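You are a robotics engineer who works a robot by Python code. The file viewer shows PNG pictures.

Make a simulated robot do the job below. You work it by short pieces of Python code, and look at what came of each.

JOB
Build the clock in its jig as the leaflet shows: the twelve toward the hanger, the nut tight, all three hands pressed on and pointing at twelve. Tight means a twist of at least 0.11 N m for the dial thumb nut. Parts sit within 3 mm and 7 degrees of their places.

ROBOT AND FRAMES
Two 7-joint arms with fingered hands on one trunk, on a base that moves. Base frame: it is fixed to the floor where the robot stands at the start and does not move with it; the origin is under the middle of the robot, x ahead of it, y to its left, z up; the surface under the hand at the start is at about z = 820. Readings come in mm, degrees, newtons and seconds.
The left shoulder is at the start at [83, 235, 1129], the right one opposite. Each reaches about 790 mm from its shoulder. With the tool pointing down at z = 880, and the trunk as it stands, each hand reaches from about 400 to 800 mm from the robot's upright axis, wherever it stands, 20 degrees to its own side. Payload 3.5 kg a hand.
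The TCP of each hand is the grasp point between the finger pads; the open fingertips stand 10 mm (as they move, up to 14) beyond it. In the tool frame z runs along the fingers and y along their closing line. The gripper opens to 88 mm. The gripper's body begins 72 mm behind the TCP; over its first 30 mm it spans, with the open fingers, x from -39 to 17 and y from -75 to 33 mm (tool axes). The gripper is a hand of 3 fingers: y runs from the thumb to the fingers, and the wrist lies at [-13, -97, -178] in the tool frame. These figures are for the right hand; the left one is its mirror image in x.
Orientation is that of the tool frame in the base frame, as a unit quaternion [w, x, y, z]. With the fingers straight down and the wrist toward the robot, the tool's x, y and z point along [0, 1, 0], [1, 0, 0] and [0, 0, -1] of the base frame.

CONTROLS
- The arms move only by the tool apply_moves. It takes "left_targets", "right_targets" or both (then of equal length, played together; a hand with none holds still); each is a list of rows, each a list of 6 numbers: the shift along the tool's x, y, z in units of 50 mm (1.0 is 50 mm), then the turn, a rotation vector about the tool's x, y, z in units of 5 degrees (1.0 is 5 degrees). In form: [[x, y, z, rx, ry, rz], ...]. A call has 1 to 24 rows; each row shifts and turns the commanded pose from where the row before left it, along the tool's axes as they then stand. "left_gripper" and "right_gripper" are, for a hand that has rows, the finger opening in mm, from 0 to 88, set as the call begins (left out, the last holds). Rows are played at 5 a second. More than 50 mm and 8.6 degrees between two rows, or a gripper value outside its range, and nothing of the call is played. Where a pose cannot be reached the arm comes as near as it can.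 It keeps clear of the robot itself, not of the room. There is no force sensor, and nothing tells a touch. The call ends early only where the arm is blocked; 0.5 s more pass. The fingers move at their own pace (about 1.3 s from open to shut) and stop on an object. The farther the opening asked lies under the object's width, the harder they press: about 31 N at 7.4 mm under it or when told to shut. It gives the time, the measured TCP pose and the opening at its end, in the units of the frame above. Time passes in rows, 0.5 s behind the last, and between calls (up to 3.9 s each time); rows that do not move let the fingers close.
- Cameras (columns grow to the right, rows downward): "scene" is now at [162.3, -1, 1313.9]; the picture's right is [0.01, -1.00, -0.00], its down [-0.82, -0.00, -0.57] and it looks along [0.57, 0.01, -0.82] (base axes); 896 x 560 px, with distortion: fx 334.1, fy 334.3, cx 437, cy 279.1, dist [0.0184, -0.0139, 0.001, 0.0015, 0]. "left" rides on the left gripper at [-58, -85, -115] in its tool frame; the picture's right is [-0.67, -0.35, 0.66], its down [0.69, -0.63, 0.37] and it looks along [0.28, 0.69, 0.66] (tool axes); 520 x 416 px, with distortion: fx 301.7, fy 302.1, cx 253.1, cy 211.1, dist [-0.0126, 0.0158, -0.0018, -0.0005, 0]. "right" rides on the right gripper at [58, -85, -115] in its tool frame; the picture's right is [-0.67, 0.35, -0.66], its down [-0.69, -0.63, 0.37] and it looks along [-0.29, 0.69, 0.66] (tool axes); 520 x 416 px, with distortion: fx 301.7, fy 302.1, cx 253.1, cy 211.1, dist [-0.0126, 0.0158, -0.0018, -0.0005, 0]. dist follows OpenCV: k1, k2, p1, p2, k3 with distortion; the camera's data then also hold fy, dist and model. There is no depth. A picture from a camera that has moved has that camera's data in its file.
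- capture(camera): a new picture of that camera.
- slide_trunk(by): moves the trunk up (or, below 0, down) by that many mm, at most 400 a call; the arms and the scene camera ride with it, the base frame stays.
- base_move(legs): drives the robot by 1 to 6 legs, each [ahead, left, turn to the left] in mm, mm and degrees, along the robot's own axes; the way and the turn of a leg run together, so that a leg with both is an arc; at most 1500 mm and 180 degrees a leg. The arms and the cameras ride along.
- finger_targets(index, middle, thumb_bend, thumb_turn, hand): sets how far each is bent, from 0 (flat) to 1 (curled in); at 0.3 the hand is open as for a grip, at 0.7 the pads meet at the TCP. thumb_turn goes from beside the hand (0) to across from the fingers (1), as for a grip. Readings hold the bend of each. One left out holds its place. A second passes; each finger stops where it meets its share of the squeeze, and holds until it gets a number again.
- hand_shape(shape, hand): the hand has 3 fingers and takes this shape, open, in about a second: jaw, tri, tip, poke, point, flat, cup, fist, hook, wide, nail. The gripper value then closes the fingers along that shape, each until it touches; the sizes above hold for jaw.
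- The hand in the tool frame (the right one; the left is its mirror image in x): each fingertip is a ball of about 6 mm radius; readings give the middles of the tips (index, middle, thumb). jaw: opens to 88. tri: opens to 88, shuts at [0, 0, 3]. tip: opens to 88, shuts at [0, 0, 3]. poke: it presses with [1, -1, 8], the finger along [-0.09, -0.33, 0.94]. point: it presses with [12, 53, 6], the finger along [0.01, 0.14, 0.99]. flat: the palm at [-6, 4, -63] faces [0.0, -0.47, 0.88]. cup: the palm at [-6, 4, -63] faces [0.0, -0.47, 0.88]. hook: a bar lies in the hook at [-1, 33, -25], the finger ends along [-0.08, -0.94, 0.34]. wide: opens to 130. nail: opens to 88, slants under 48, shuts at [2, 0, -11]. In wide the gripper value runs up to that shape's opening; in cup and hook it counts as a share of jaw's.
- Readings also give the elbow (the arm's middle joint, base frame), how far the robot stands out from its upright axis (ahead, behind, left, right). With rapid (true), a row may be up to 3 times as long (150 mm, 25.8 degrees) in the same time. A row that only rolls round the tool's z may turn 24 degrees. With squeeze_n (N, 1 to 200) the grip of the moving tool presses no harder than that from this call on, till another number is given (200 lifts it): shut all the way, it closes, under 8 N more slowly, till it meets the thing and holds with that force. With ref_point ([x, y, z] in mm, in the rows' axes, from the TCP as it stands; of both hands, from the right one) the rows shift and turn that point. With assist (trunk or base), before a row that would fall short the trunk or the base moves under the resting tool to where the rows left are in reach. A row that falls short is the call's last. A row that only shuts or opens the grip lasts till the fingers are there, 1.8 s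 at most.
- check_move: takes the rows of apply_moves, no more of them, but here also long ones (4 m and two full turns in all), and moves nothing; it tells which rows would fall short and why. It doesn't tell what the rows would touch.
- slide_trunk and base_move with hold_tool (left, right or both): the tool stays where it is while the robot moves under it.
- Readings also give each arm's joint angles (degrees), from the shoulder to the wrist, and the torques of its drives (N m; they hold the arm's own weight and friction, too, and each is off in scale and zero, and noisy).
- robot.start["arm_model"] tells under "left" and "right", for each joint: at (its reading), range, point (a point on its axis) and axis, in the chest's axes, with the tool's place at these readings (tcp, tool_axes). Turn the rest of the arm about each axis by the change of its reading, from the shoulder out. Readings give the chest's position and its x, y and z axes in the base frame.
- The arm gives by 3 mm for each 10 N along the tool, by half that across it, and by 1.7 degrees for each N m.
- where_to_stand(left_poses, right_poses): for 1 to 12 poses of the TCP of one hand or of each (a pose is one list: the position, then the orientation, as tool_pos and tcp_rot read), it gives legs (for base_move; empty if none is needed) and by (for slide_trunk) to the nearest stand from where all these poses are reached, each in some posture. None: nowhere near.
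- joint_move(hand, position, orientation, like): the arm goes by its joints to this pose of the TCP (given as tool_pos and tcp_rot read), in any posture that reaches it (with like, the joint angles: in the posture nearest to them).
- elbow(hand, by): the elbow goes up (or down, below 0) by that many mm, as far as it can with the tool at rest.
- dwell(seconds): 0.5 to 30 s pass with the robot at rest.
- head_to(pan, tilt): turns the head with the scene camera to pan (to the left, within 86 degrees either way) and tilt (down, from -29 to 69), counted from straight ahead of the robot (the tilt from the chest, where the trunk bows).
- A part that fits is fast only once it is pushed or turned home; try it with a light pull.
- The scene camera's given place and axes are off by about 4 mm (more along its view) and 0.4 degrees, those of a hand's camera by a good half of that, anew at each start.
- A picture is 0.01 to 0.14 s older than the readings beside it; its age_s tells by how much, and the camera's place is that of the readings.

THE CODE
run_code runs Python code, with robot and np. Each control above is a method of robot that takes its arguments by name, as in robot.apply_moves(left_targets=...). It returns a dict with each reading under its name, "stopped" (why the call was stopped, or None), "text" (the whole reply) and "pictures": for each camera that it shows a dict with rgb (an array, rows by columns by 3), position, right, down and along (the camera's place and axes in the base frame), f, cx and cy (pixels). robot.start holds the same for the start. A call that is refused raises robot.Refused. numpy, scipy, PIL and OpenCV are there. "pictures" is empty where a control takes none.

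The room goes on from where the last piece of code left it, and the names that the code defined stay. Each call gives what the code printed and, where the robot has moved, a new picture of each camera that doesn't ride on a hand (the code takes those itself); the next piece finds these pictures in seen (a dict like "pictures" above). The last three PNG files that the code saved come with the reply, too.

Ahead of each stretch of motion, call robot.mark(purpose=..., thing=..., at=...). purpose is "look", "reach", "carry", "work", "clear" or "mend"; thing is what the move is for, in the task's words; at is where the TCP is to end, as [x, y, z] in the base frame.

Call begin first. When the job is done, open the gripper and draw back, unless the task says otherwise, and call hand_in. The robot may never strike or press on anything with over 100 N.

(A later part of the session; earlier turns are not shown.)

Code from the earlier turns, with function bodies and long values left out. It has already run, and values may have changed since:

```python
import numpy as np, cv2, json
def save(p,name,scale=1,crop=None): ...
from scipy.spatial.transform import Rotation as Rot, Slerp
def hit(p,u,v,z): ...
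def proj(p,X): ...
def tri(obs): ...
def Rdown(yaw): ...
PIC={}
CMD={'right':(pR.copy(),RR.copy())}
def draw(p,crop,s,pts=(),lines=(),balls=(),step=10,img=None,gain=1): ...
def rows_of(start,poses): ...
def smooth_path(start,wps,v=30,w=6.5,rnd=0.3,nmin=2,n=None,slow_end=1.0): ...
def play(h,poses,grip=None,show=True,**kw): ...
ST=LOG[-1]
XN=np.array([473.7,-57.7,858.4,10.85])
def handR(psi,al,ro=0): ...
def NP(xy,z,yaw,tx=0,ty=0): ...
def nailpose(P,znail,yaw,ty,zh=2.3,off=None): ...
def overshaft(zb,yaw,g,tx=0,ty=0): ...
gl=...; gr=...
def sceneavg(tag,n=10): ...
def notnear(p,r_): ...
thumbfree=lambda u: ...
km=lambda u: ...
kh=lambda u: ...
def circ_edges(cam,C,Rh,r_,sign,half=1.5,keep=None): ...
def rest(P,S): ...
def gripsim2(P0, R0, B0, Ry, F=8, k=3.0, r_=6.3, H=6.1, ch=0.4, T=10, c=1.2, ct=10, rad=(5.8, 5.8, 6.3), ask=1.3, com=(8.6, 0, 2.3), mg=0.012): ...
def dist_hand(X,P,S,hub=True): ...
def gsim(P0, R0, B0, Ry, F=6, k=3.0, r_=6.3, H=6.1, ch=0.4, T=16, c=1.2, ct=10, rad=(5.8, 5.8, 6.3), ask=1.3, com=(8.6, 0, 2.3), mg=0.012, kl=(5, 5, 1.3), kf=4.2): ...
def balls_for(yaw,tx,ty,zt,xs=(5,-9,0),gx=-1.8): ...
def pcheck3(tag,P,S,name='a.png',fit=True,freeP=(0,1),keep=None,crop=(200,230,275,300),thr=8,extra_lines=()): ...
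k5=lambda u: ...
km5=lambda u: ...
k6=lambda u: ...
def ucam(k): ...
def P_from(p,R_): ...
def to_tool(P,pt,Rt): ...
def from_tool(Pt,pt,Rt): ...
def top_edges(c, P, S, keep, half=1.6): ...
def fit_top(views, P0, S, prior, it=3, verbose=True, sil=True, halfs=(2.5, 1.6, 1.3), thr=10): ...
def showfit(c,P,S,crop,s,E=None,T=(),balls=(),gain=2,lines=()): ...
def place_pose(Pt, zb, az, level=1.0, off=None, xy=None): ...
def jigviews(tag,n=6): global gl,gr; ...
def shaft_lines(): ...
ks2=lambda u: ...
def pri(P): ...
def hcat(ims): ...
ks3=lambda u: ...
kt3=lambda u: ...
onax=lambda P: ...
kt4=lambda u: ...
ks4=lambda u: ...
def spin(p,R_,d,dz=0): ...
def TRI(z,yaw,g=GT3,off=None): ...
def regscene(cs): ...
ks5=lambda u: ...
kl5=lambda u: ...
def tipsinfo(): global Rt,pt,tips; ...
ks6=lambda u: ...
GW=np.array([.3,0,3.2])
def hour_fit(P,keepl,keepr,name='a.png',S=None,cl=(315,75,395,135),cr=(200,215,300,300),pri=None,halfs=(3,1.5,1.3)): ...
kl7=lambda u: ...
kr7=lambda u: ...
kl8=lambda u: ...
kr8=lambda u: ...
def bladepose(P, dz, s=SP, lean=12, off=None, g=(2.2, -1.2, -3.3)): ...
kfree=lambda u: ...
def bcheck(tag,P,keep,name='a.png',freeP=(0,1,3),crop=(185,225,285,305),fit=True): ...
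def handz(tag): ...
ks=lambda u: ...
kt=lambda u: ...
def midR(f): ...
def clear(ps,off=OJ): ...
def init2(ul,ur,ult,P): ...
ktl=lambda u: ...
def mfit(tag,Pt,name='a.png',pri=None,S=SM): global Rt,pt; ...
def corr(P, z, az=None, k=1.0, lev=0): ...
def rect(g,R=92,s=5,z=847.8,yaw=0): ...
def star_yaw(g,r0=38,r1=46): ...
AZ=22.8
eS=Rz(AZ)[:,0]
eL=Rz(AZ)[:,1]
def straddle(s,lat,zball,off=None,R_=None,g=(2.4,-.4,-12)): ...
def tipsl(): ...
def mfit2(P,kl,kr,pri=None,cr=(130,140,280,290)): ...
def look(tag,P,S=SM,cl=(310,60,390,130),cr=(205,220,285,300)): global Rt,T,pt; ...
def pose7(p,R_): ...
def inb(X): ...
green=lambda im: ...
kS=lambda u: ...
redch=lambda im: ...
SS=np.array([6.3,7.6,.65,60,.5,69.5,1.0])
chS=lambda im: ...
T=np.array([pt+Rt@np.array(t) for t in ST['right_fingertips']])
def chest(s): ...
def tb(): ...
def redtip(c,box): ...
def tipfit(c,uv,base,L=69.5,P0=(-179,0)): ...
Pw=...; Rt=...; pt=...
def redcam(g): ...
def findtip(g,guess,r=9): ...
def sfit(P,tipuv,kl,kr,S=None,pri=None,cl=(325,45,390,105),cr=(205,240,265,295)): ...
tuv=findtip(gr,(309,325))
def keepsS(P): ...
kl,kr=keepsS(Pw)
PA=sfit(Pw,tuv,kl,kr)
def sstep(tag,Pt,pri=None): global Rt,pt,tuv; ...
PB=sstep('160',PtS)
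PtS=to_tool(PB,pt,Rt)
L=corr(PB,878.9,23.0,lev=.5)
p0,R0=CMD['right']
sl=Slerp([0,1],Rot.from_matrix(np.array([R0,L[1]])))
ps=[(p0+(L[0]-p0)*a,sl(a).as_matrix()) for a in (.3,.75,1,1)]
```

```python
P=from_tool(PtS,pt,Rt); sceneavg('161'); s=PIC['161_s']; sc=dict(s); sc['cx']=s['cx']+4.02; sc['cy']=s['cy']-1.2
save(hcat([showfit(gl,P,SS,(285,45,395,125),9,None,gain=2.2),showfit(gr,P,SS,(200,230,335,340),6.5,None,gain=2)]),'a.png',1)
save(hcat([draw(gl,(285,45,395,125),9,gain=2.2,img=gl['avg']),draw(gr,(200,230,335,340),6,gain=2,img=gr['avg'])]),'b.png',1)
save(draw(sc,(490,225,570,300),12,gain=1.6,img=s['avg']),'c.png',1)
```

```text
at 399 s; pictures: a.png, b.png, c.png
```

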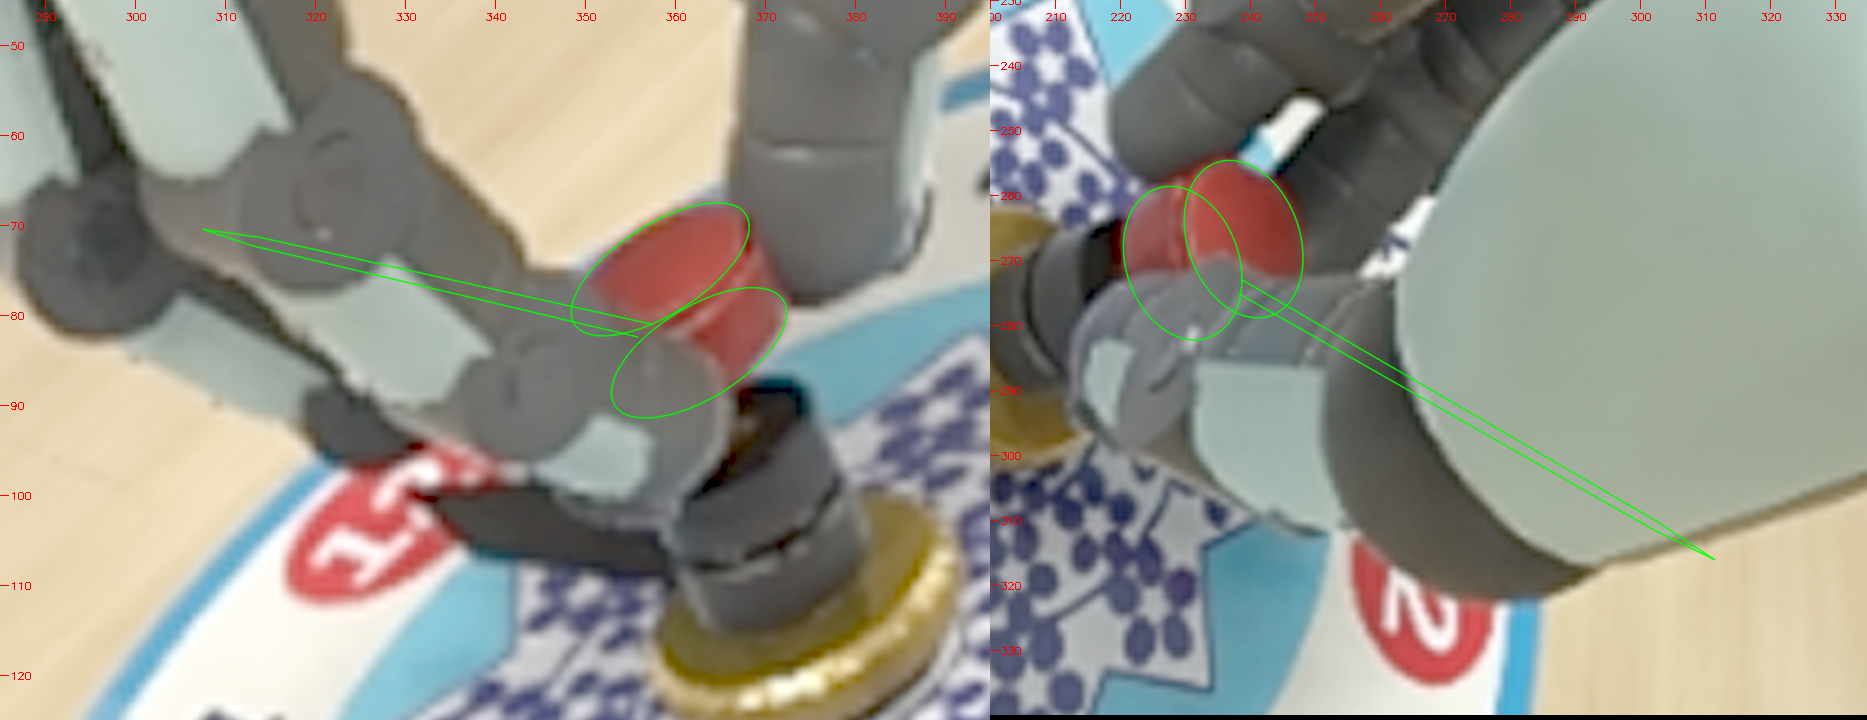

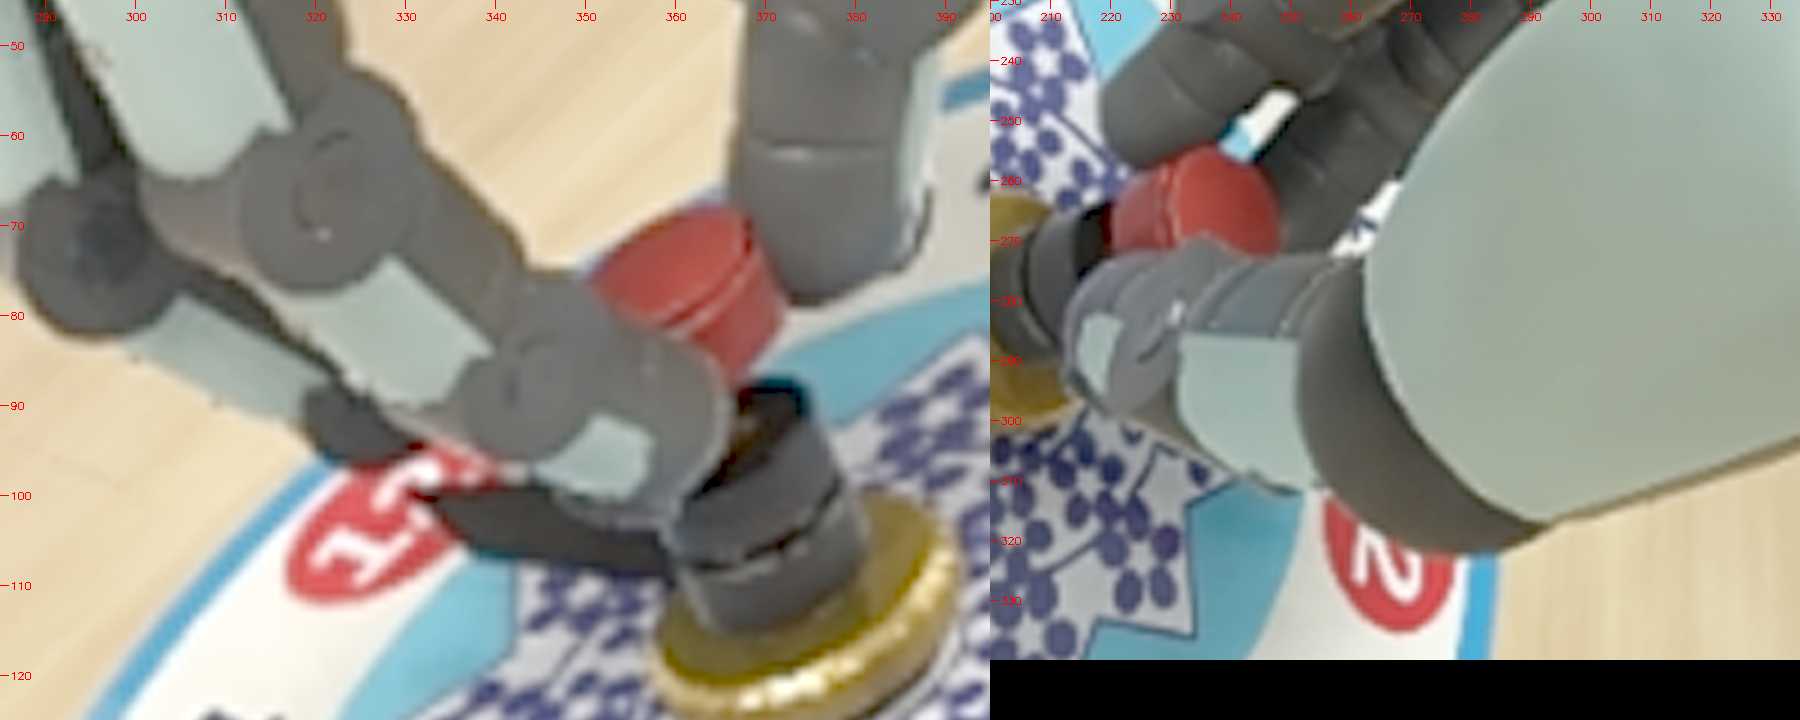

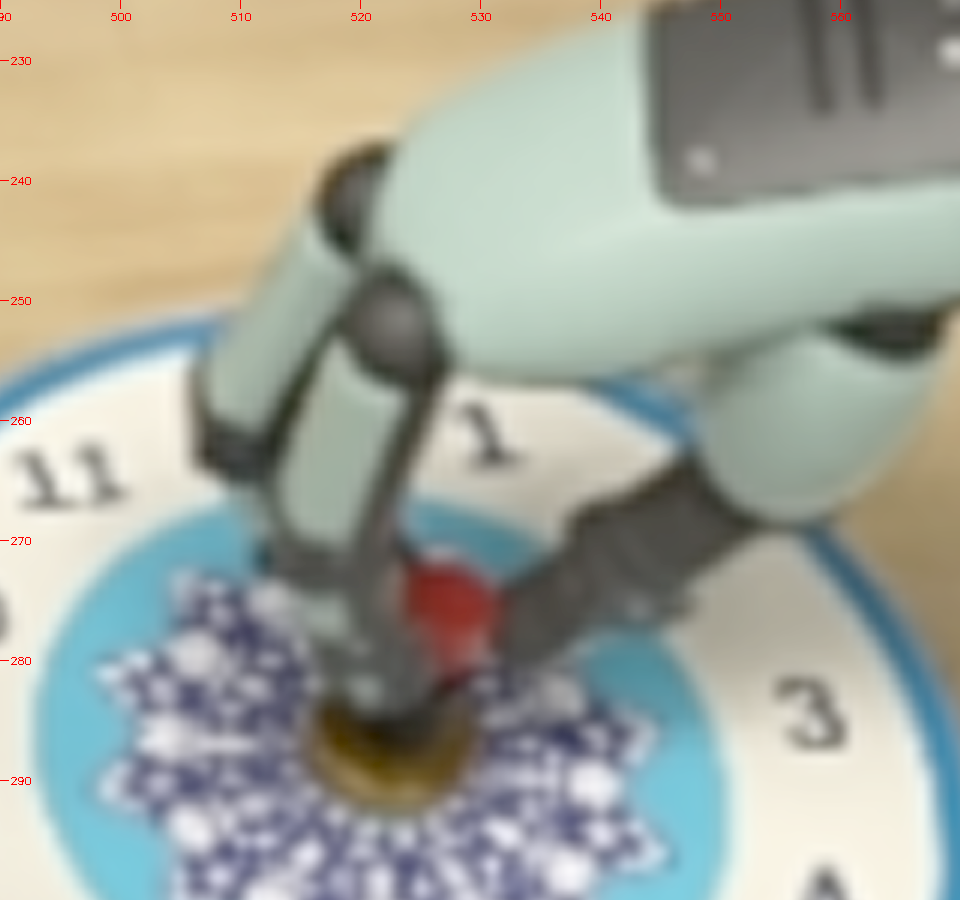

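```python
def hfit(P,pri=None,name='a.png'):
    kl,kr=keepsS(P); cL=proj(gl,P[:3]).astype(int); cl=(cL[0]-35,cL[1]-28,cL[0]+30,cL[1]+32); cr=(205,240,265,295); P0=P.copy()
    pr=lambda P:[(P[3]-P0[3])*.1,(P[4]-P0[4])/2*.4,(P[5]-P0[5])/3*.4]
    P,Es,Ts=fit_top([(redcam(gl),kl,None),(redcam(gr),kr,None)],P,SS,pr,halfs=(2.5,1.6,1.4),thr=10)
    save(hcat([showfit(gl,P,SS,cl,14,Es[0],gain=1.7,lines=shaft_lines()),showfit(gr,P,SS,cr,15,Es[1],gain=1.7,lines=shaft_lines())]),name,1)
    print('off axis',P[:2]-XN[:2],'in tool',to_tool(P,pt,Rt)); return P
PC=hfit(P)
```

```text
P [472.89 -57.51 878.73  22.36   1.9   -1.2 ] dr [0. 0.] sd [0.12 0.11 0.09 4.03 1.54 1.54] n 63 mad 0.2
off axis [-0.77 -0.02] in tool [  -0.91   -1.37   -6.82 -165.83   -0.79   -2.85]
at 399 s; pictures: a.png
```

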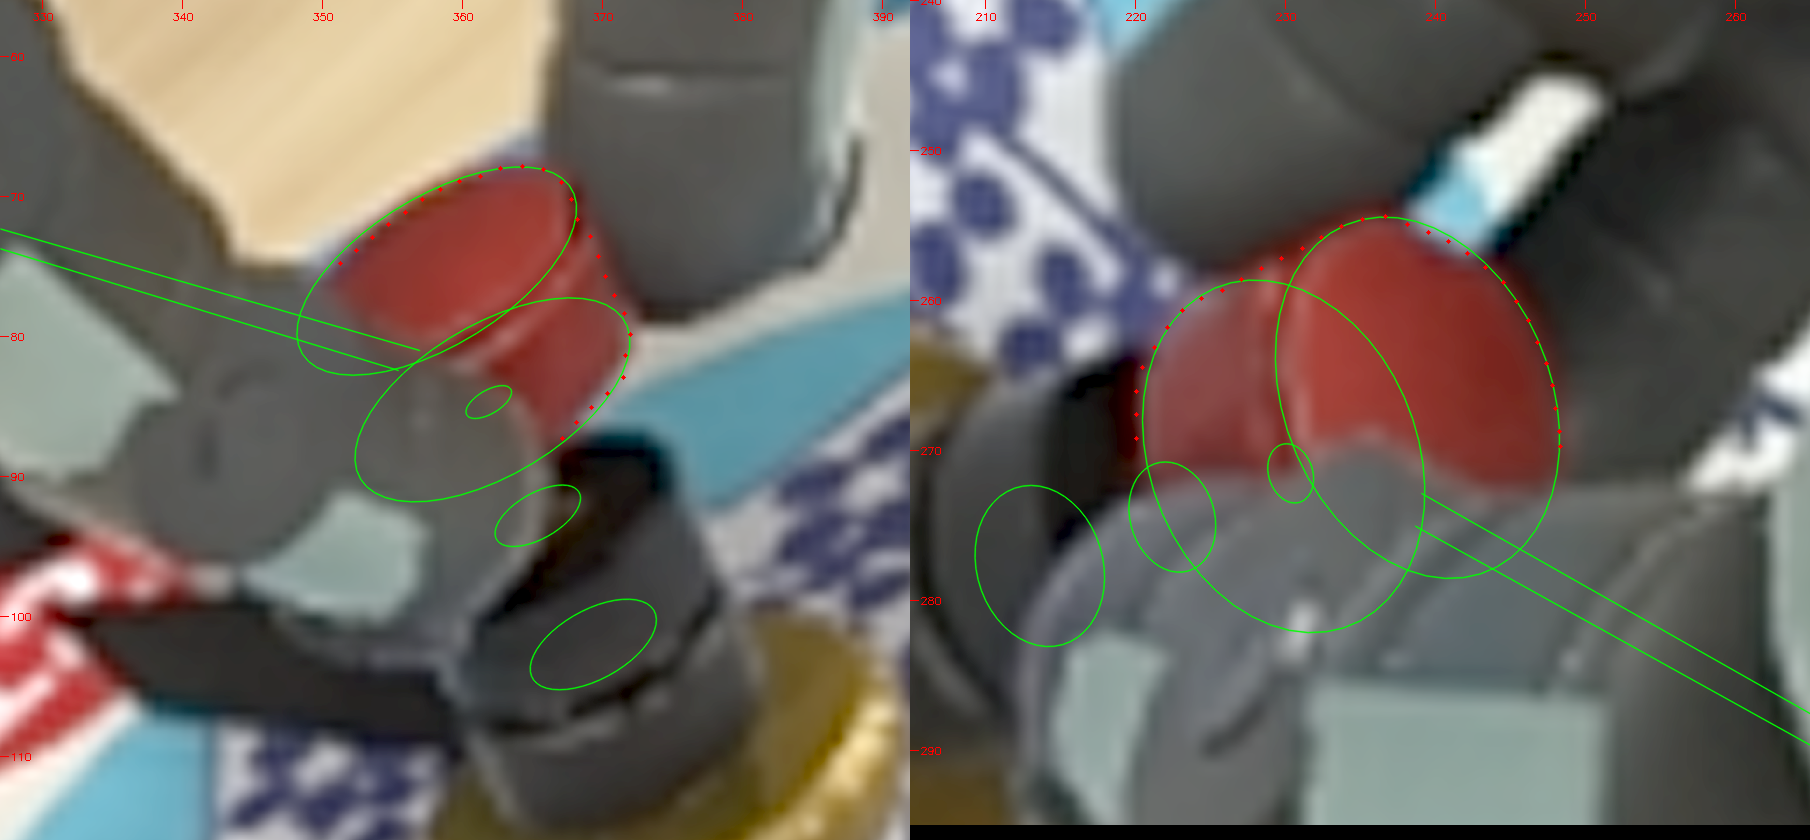

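```python
PtS=to_tool(PC,pt,Rt); p0,R0=CMD['right']; S_free=dict(ST)
ps=[(p0+[.85*a,0,z],R0) for a,z in ((.9,0),(1,-.3),(1,-1.2),(1,-2.4),(1,-3.5))]
play('right',ps)
jigviews('162',4); pt,Rt=gr['tool']; P=from_tool(PtS,pt,Rt); print('pred',P); PD=hfit(P)
save(hcat([draw(gl,(285,45,395,125),9,gain=2.2,img=gl['avg']),draw(gr,(200,230,335,340),6,gain=2,img=gr['avg'])]),'b.png',1)
```

```text
t 400.2 right tcp [472.5 -58.3 880.7] err [ 1.09 -1.14 -2.74] rot err [-0.18  0.5   0.19] w 6.7 
   tips [[6.8, 9.5, 2.9], [-7.7, 8.7, 3.4], [0.0, -9.8, 1.8]] bend [0.67, 0.67, 0.67, 1.0] 
   q [46.4, 50.6, -29.1, 110.5, 109.9, -88.4, -6.4] tq [11.14, 5.65, 5.09, 2.13, 0.11, 0.29, 0.01] elbow [352.4, -399.9, 976.7]
dial L [472.53 -56.26 848.17  -0.1   -0.02  22.88] R [472.45 -56.12 847.3    0.06   0.09  23.11] off [ 1.88 -1.64 -1.76]
pred [474.22 -57.01 874.95  22.37   1.92  -1.19]
P [474.22 -57.08 875.27  20.15   7.06  -1.21] dr [0. 0.] sd [0.17 0.13 0.11 1.69 2.4  2.01] n 65 mad 0.34
off axis [0.56 0.41] in tool [  -0.91   -1.31   -6.5  -167.89    4.41   -2.98]
at 400 s; pictures: scene, a.png, b.png
```

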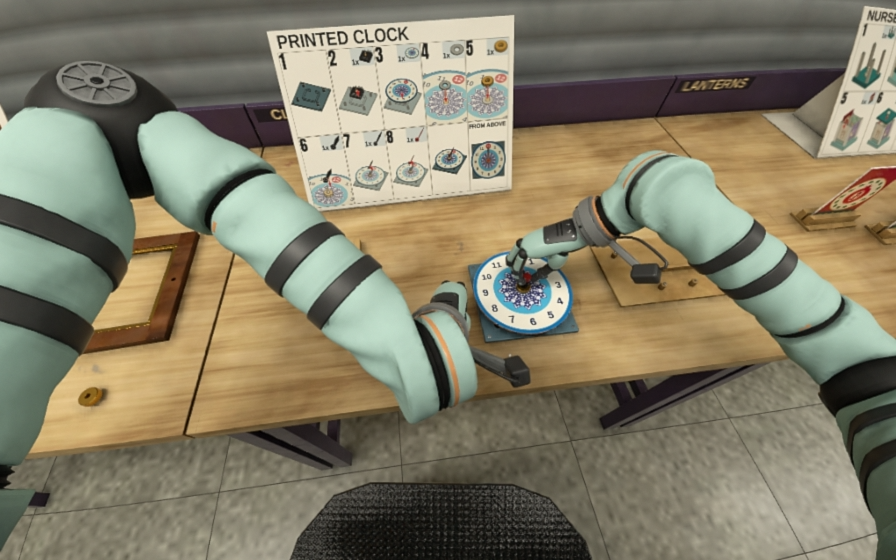

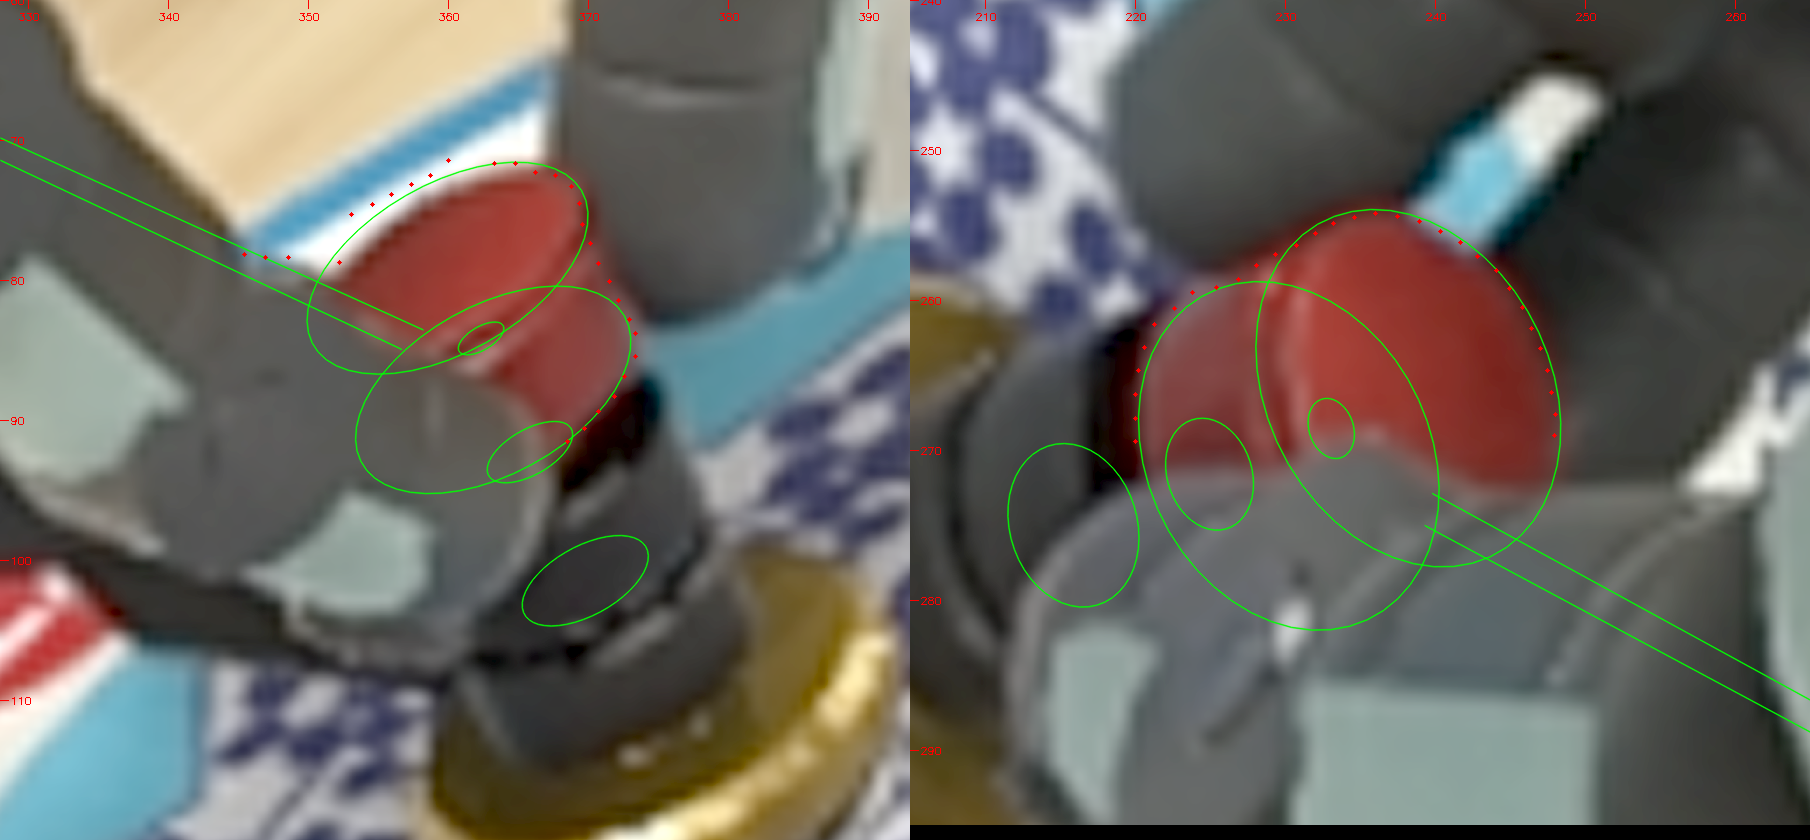

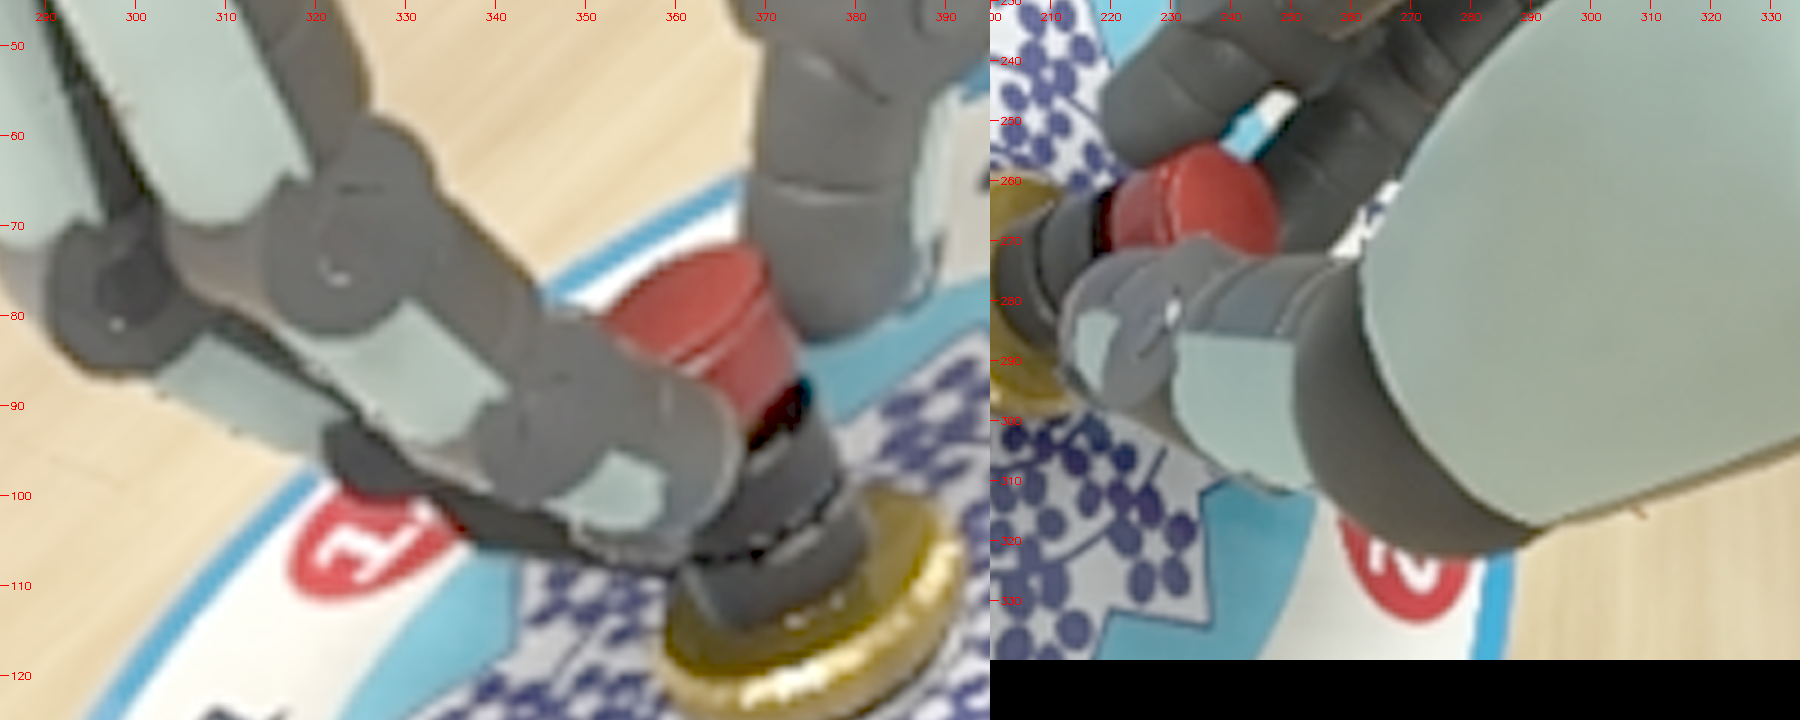

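```python
print(tipfit(gr,(309.6,316.1),np.r_[XN[:2],875],P0=(23,0)))
p0,R0=CMD['right']; p1=p0+[-.25,-.15,-1.1]
play('right',[(p0+(p1-p0)*.6,R0),(p1,R0)],show=False)
off=pt-p0; print('off',off)
robot.mark(purpose='clear',thing='second hand',at=[474,-57,896])
Hp=TRI(893,116,g=GW,off=off+[-.3,0,0]); sl=Slerp([0,1],Rot.from_matrix(np.array([R0,Hp[1]])))
ps=[(p1,R0),(p1+[0,0,1],R0)]+[(p1+(Hp[0]-p1)*a,sl(b).as_matrix()) for a,b in ((.25,.1),(.55,.4),(.85,.75),(1,1),(1,1))]
play('right',ps,grip=13)
jigviews('163',6); pt,Rt=gr['tool']; Pg=np.r_[XN[:2],872.3,23,-3,0]
save(hcat([showfit(gl,Pg,SS,(295,50,395,125),9,None,gain=2),showfit(gr,Pg,SS,(190,235,325,355),6.5,None,gain=1.8)]),'a.png',1)
save(hcat([draw(gl,(295,50,395,125),9,gain=2,img=gl['avg']),draw(gr,(190,235,325,355),6.5,gain=1.8,img=gr['avg'])]),'b.png',1)
```

```text
[23.18 -0.9 ]
off [ 1.88 -1.64 -1.76]
t 402.9 right tcp [474.1 -56.6 895.8] err [ 1.75 -0.88 -2.16] rot err [ 0.21  0.64 -0.12] w 11.7 
   tips [[6.4, 12.0, 2.9], [-7.7, 13.5, 4.3], [-0.4, -13.5, 1.4]] bend [0.64, 0.64, 0.65, 1.0] 
   q [55.3, 49.3, -33.8, 101.1, 127.2, -100.2, -18.2] tq [12.79, 5.66, 5.3, 2.11, 0.24, 0.26, 0.07] elbow [380.7, -376.5, 1003.1]
dial L [471.94 -55.68 848.01  -0.12   0.01  22.86] R [473.01 -55.67 847.59   0.04   0.21  23.27] off [ 1.75 -1.05 -2.61]
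at 403 s; pictures: scene, a.png, b.png
```

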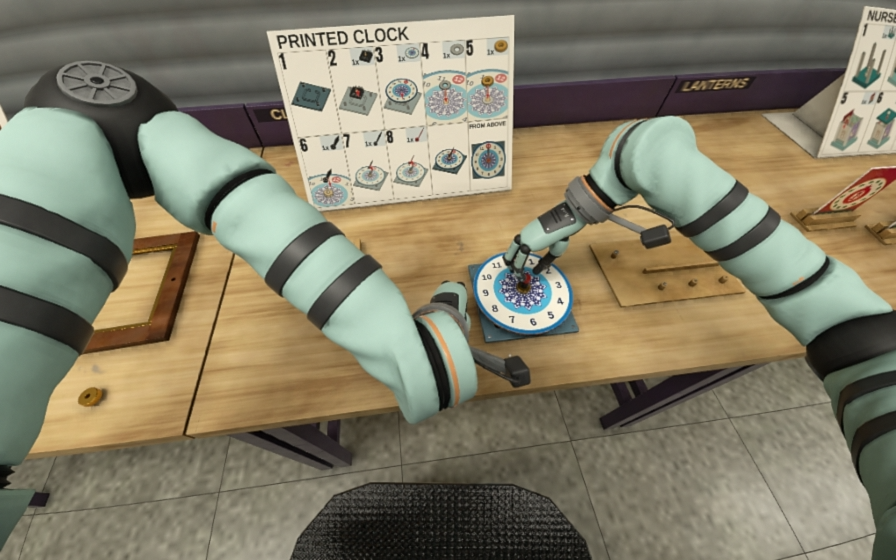

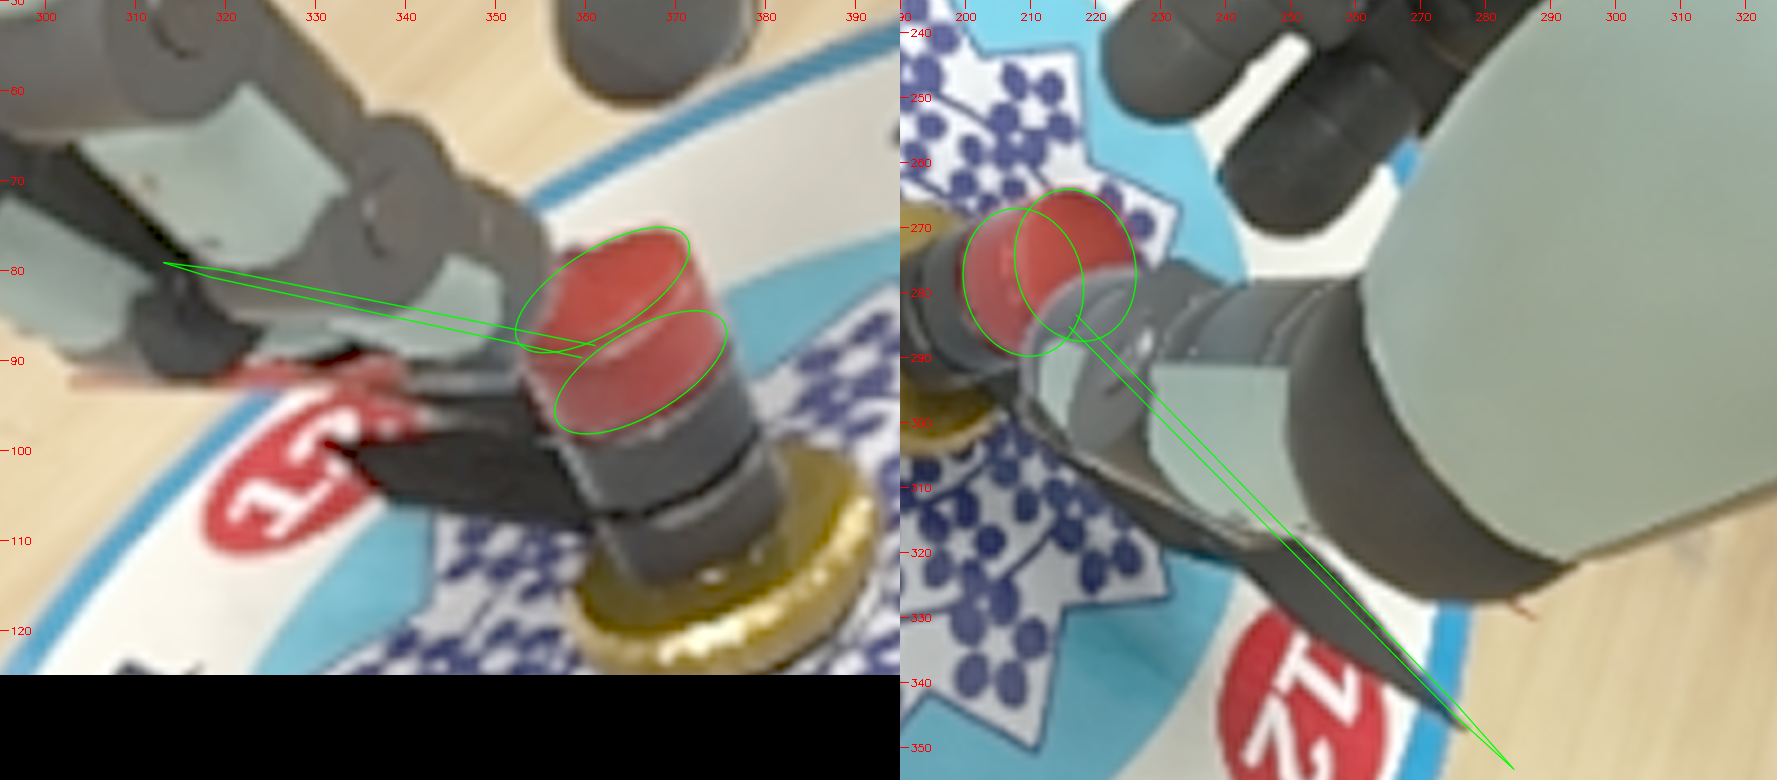

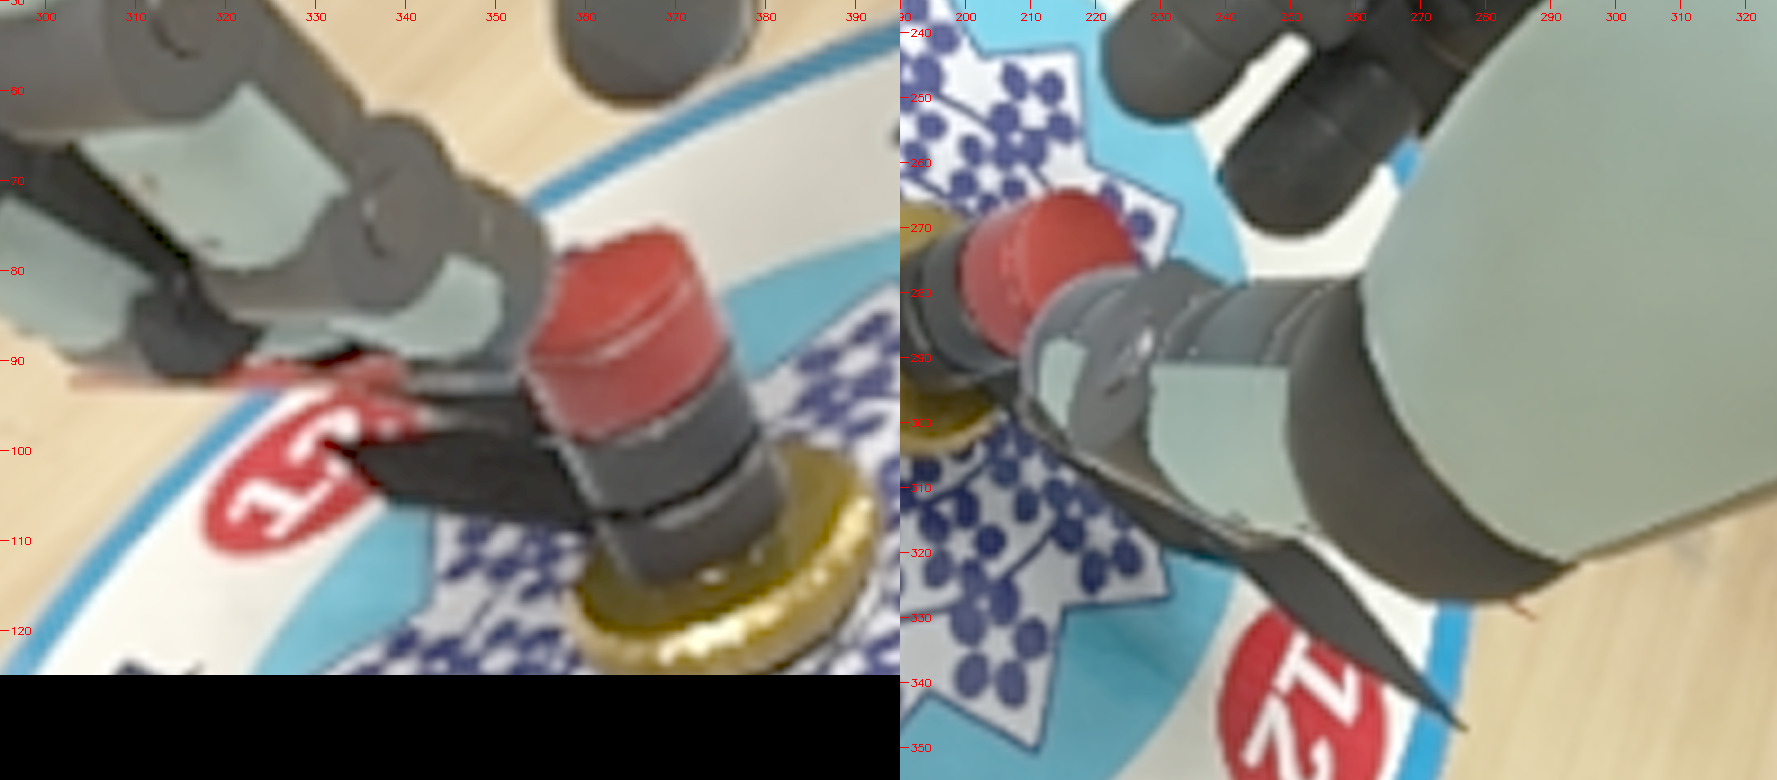

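```python
X,e=tri([(gl,302.5,92.5),(gr,287.8,330.2)]); d=X[:2]-XN[:2]; print(X,e,np.linalg.norm(d),np.degrees(np.arctan2(d[1],d[0])))
yp=tipfit(gr,(287.8,330.2),np.r_[XN[:2],872.2],P0=(35,0)); print(yp)
Xm,e=tri([(gr,277.3,347.3),(gr,277.3,347.3001)]) if False else (hit(gr,277.3,347.3,865.8),0); d=Xm[:2]-XN[:2]; print('minute tip',np.linalg.norm(d),np.degrees(np.arctan2(d[1],d[0])))
tuv=np.array([287.8,330.2]); Pg=np.r_[XN[:2],872.2,yp[0],yp[1],0]
PE=sfit(Pg,tuv,lambda u:(u[:,0]>359)&(u[:,1]<100),lambda u:(u[:,1]<275)|(u[:,0]<205),cl=(330,60,395,120),cr=(185,250,245,305))
```

```text
[529.32 -18.15 868.91] [0.15, 0.15] 68.1637631586901 35.254733409709644
[35.8  -3.99]
minute tip 65.89671936969008 24.738217461021826
P [473.62 -57.59 872.19  35.75  -3.64  -1.2 ] dr [0. 0.] sd [0.1  0.1  0.08 0.3  0.49 1.36] n 70 mad 0.19
off axis [-0.04 -0.1 ] in tool [   0.66    0.74  -23.17 -170.31   -3.4    -1.76]
at 403 s; pictures: a.png
```

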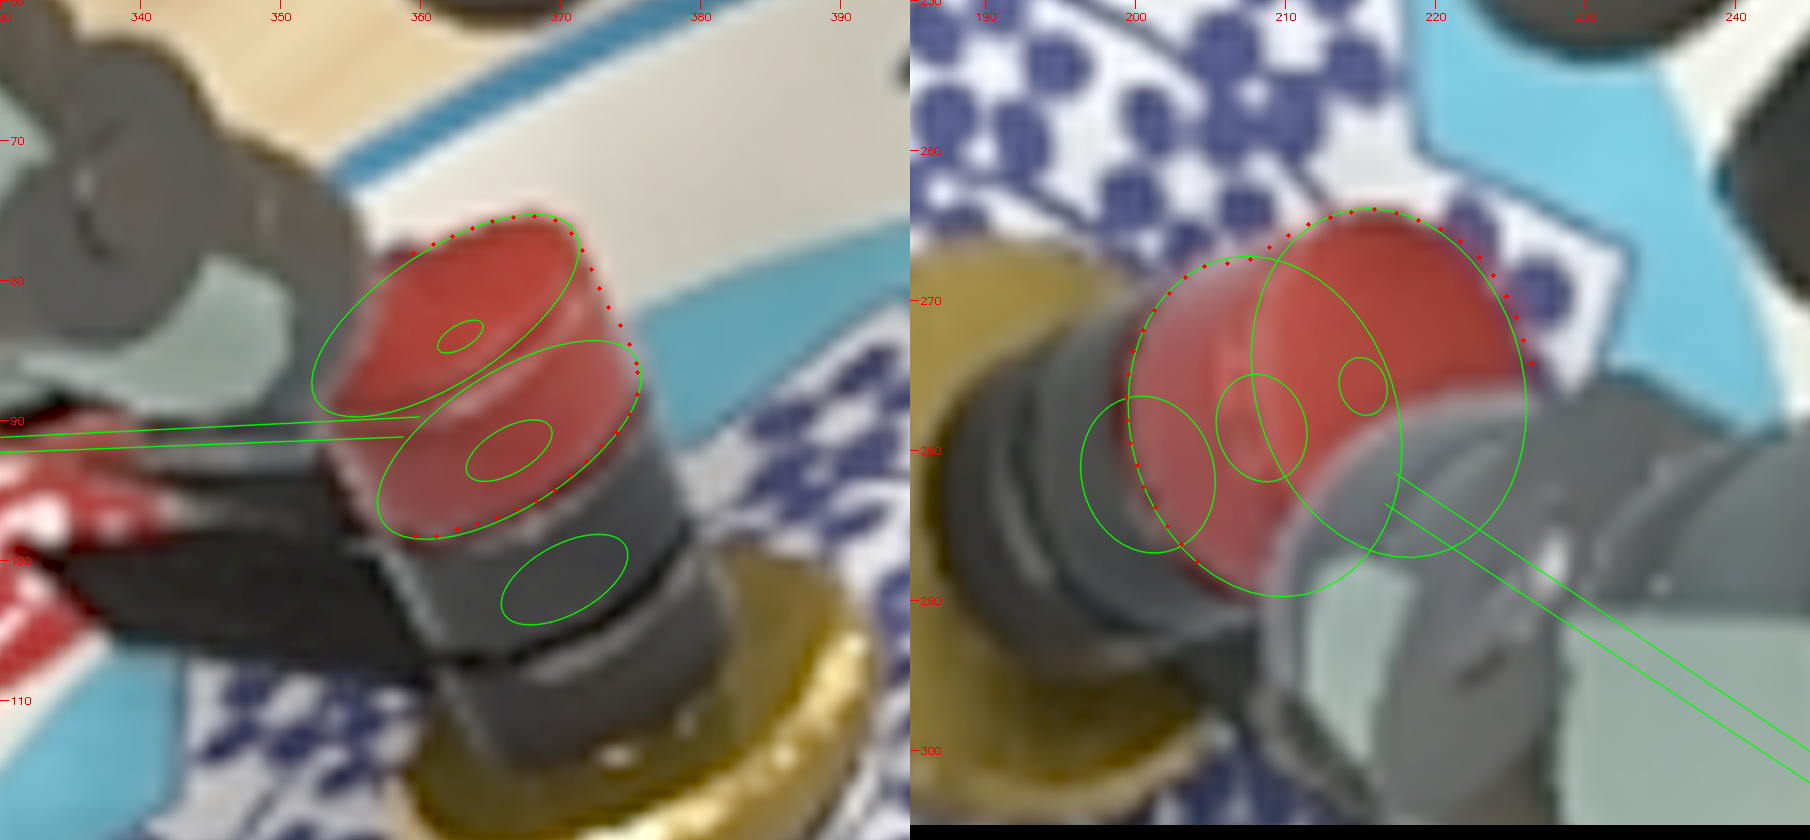

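```python
off=pt-CMD['right'][0]; print(off)
Rv=Rdown(AZ+91); gI=np.array([7.1,18.2,3.1])
def idx(s,lat,z,R_=Rv): return (np.r_[XN[:2],0]+eS*s+eL*lat+[0,0,z]-R_@gI-off,R_)
E0=idx(61.5,23.5,870.6)
ps=smooth_path(CMD['right'],[idx(50,23,891),idx(61.5,23.5,882),E0],v=13,rnd=.5)
robot.mark(purpose='reach',thing='second hand',at=[float(x) for x in E0[0].round()])
t=robot.check_move(right_targets=rows_of(CMD['right'],ps))['text']; print(len(ps),t.split('\n')[0])
play('right',ps,grip=24)
def look2(tag,P):
    global pt,Rt,T
    jigviews(tag,6); pt,Rt=gr['tool']; T=tipsl(); cl=(275,55,385,125); cr=(125,130,285,300)
    save(hcat([showfit(gl,P,SS,cl,8,None,gain=2),showfit(gr,P,SS,cr,5.4,None,gain=1.8,balls=[(T[0],5.8),(T[1],5.8),(T[2],6.2)])]),'a.png',1)
    save(hcat([draw(gl,cl,8,gain=2,img=gl['avg']),draw(gr,cr,5.4,gain=1.8,img=gr['avg'])]),'b.png',1)
look2('164',PE)
```

```text
[ 1.75 -1.05 -2.61]
9 every row is in reach
t 405.1 right tcp [534.5 -25.2 874.7] err [ 1.16 -0.46 -1.61] rot err [ 0.29  0.3  -0.26] w 23.0 
   tips [[8.2, 18.6, 2.7], [-8.6, 17.9, 3.8], [-0.2, -18.9, 1.6]] bend [0.59, 0.59, 0.59, 1.0] 
   q [61.5, 40.7, -35.9, 81.9, 123.6, -100.8, -26.0] tq [13.9, 5.38, 5.13, 2.81, 0.24, 0.31, 0.02] elbow [399.2, -322.1, 1000.9]
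dial L [472.04 -55.62 847.84  -0.11   0.01  22.95] R [471.95 -56.02 847.69   0.1    0.01  23.01] off [ 2.06 -1.03 -1.93]
tips s,lat,z [[60.7, 23.8, 871.8], [77.5, 23.4, 870.7], [69.7, -13.6, 872.7]]
at 405 s; pictures: scene, a.png, b.png
```

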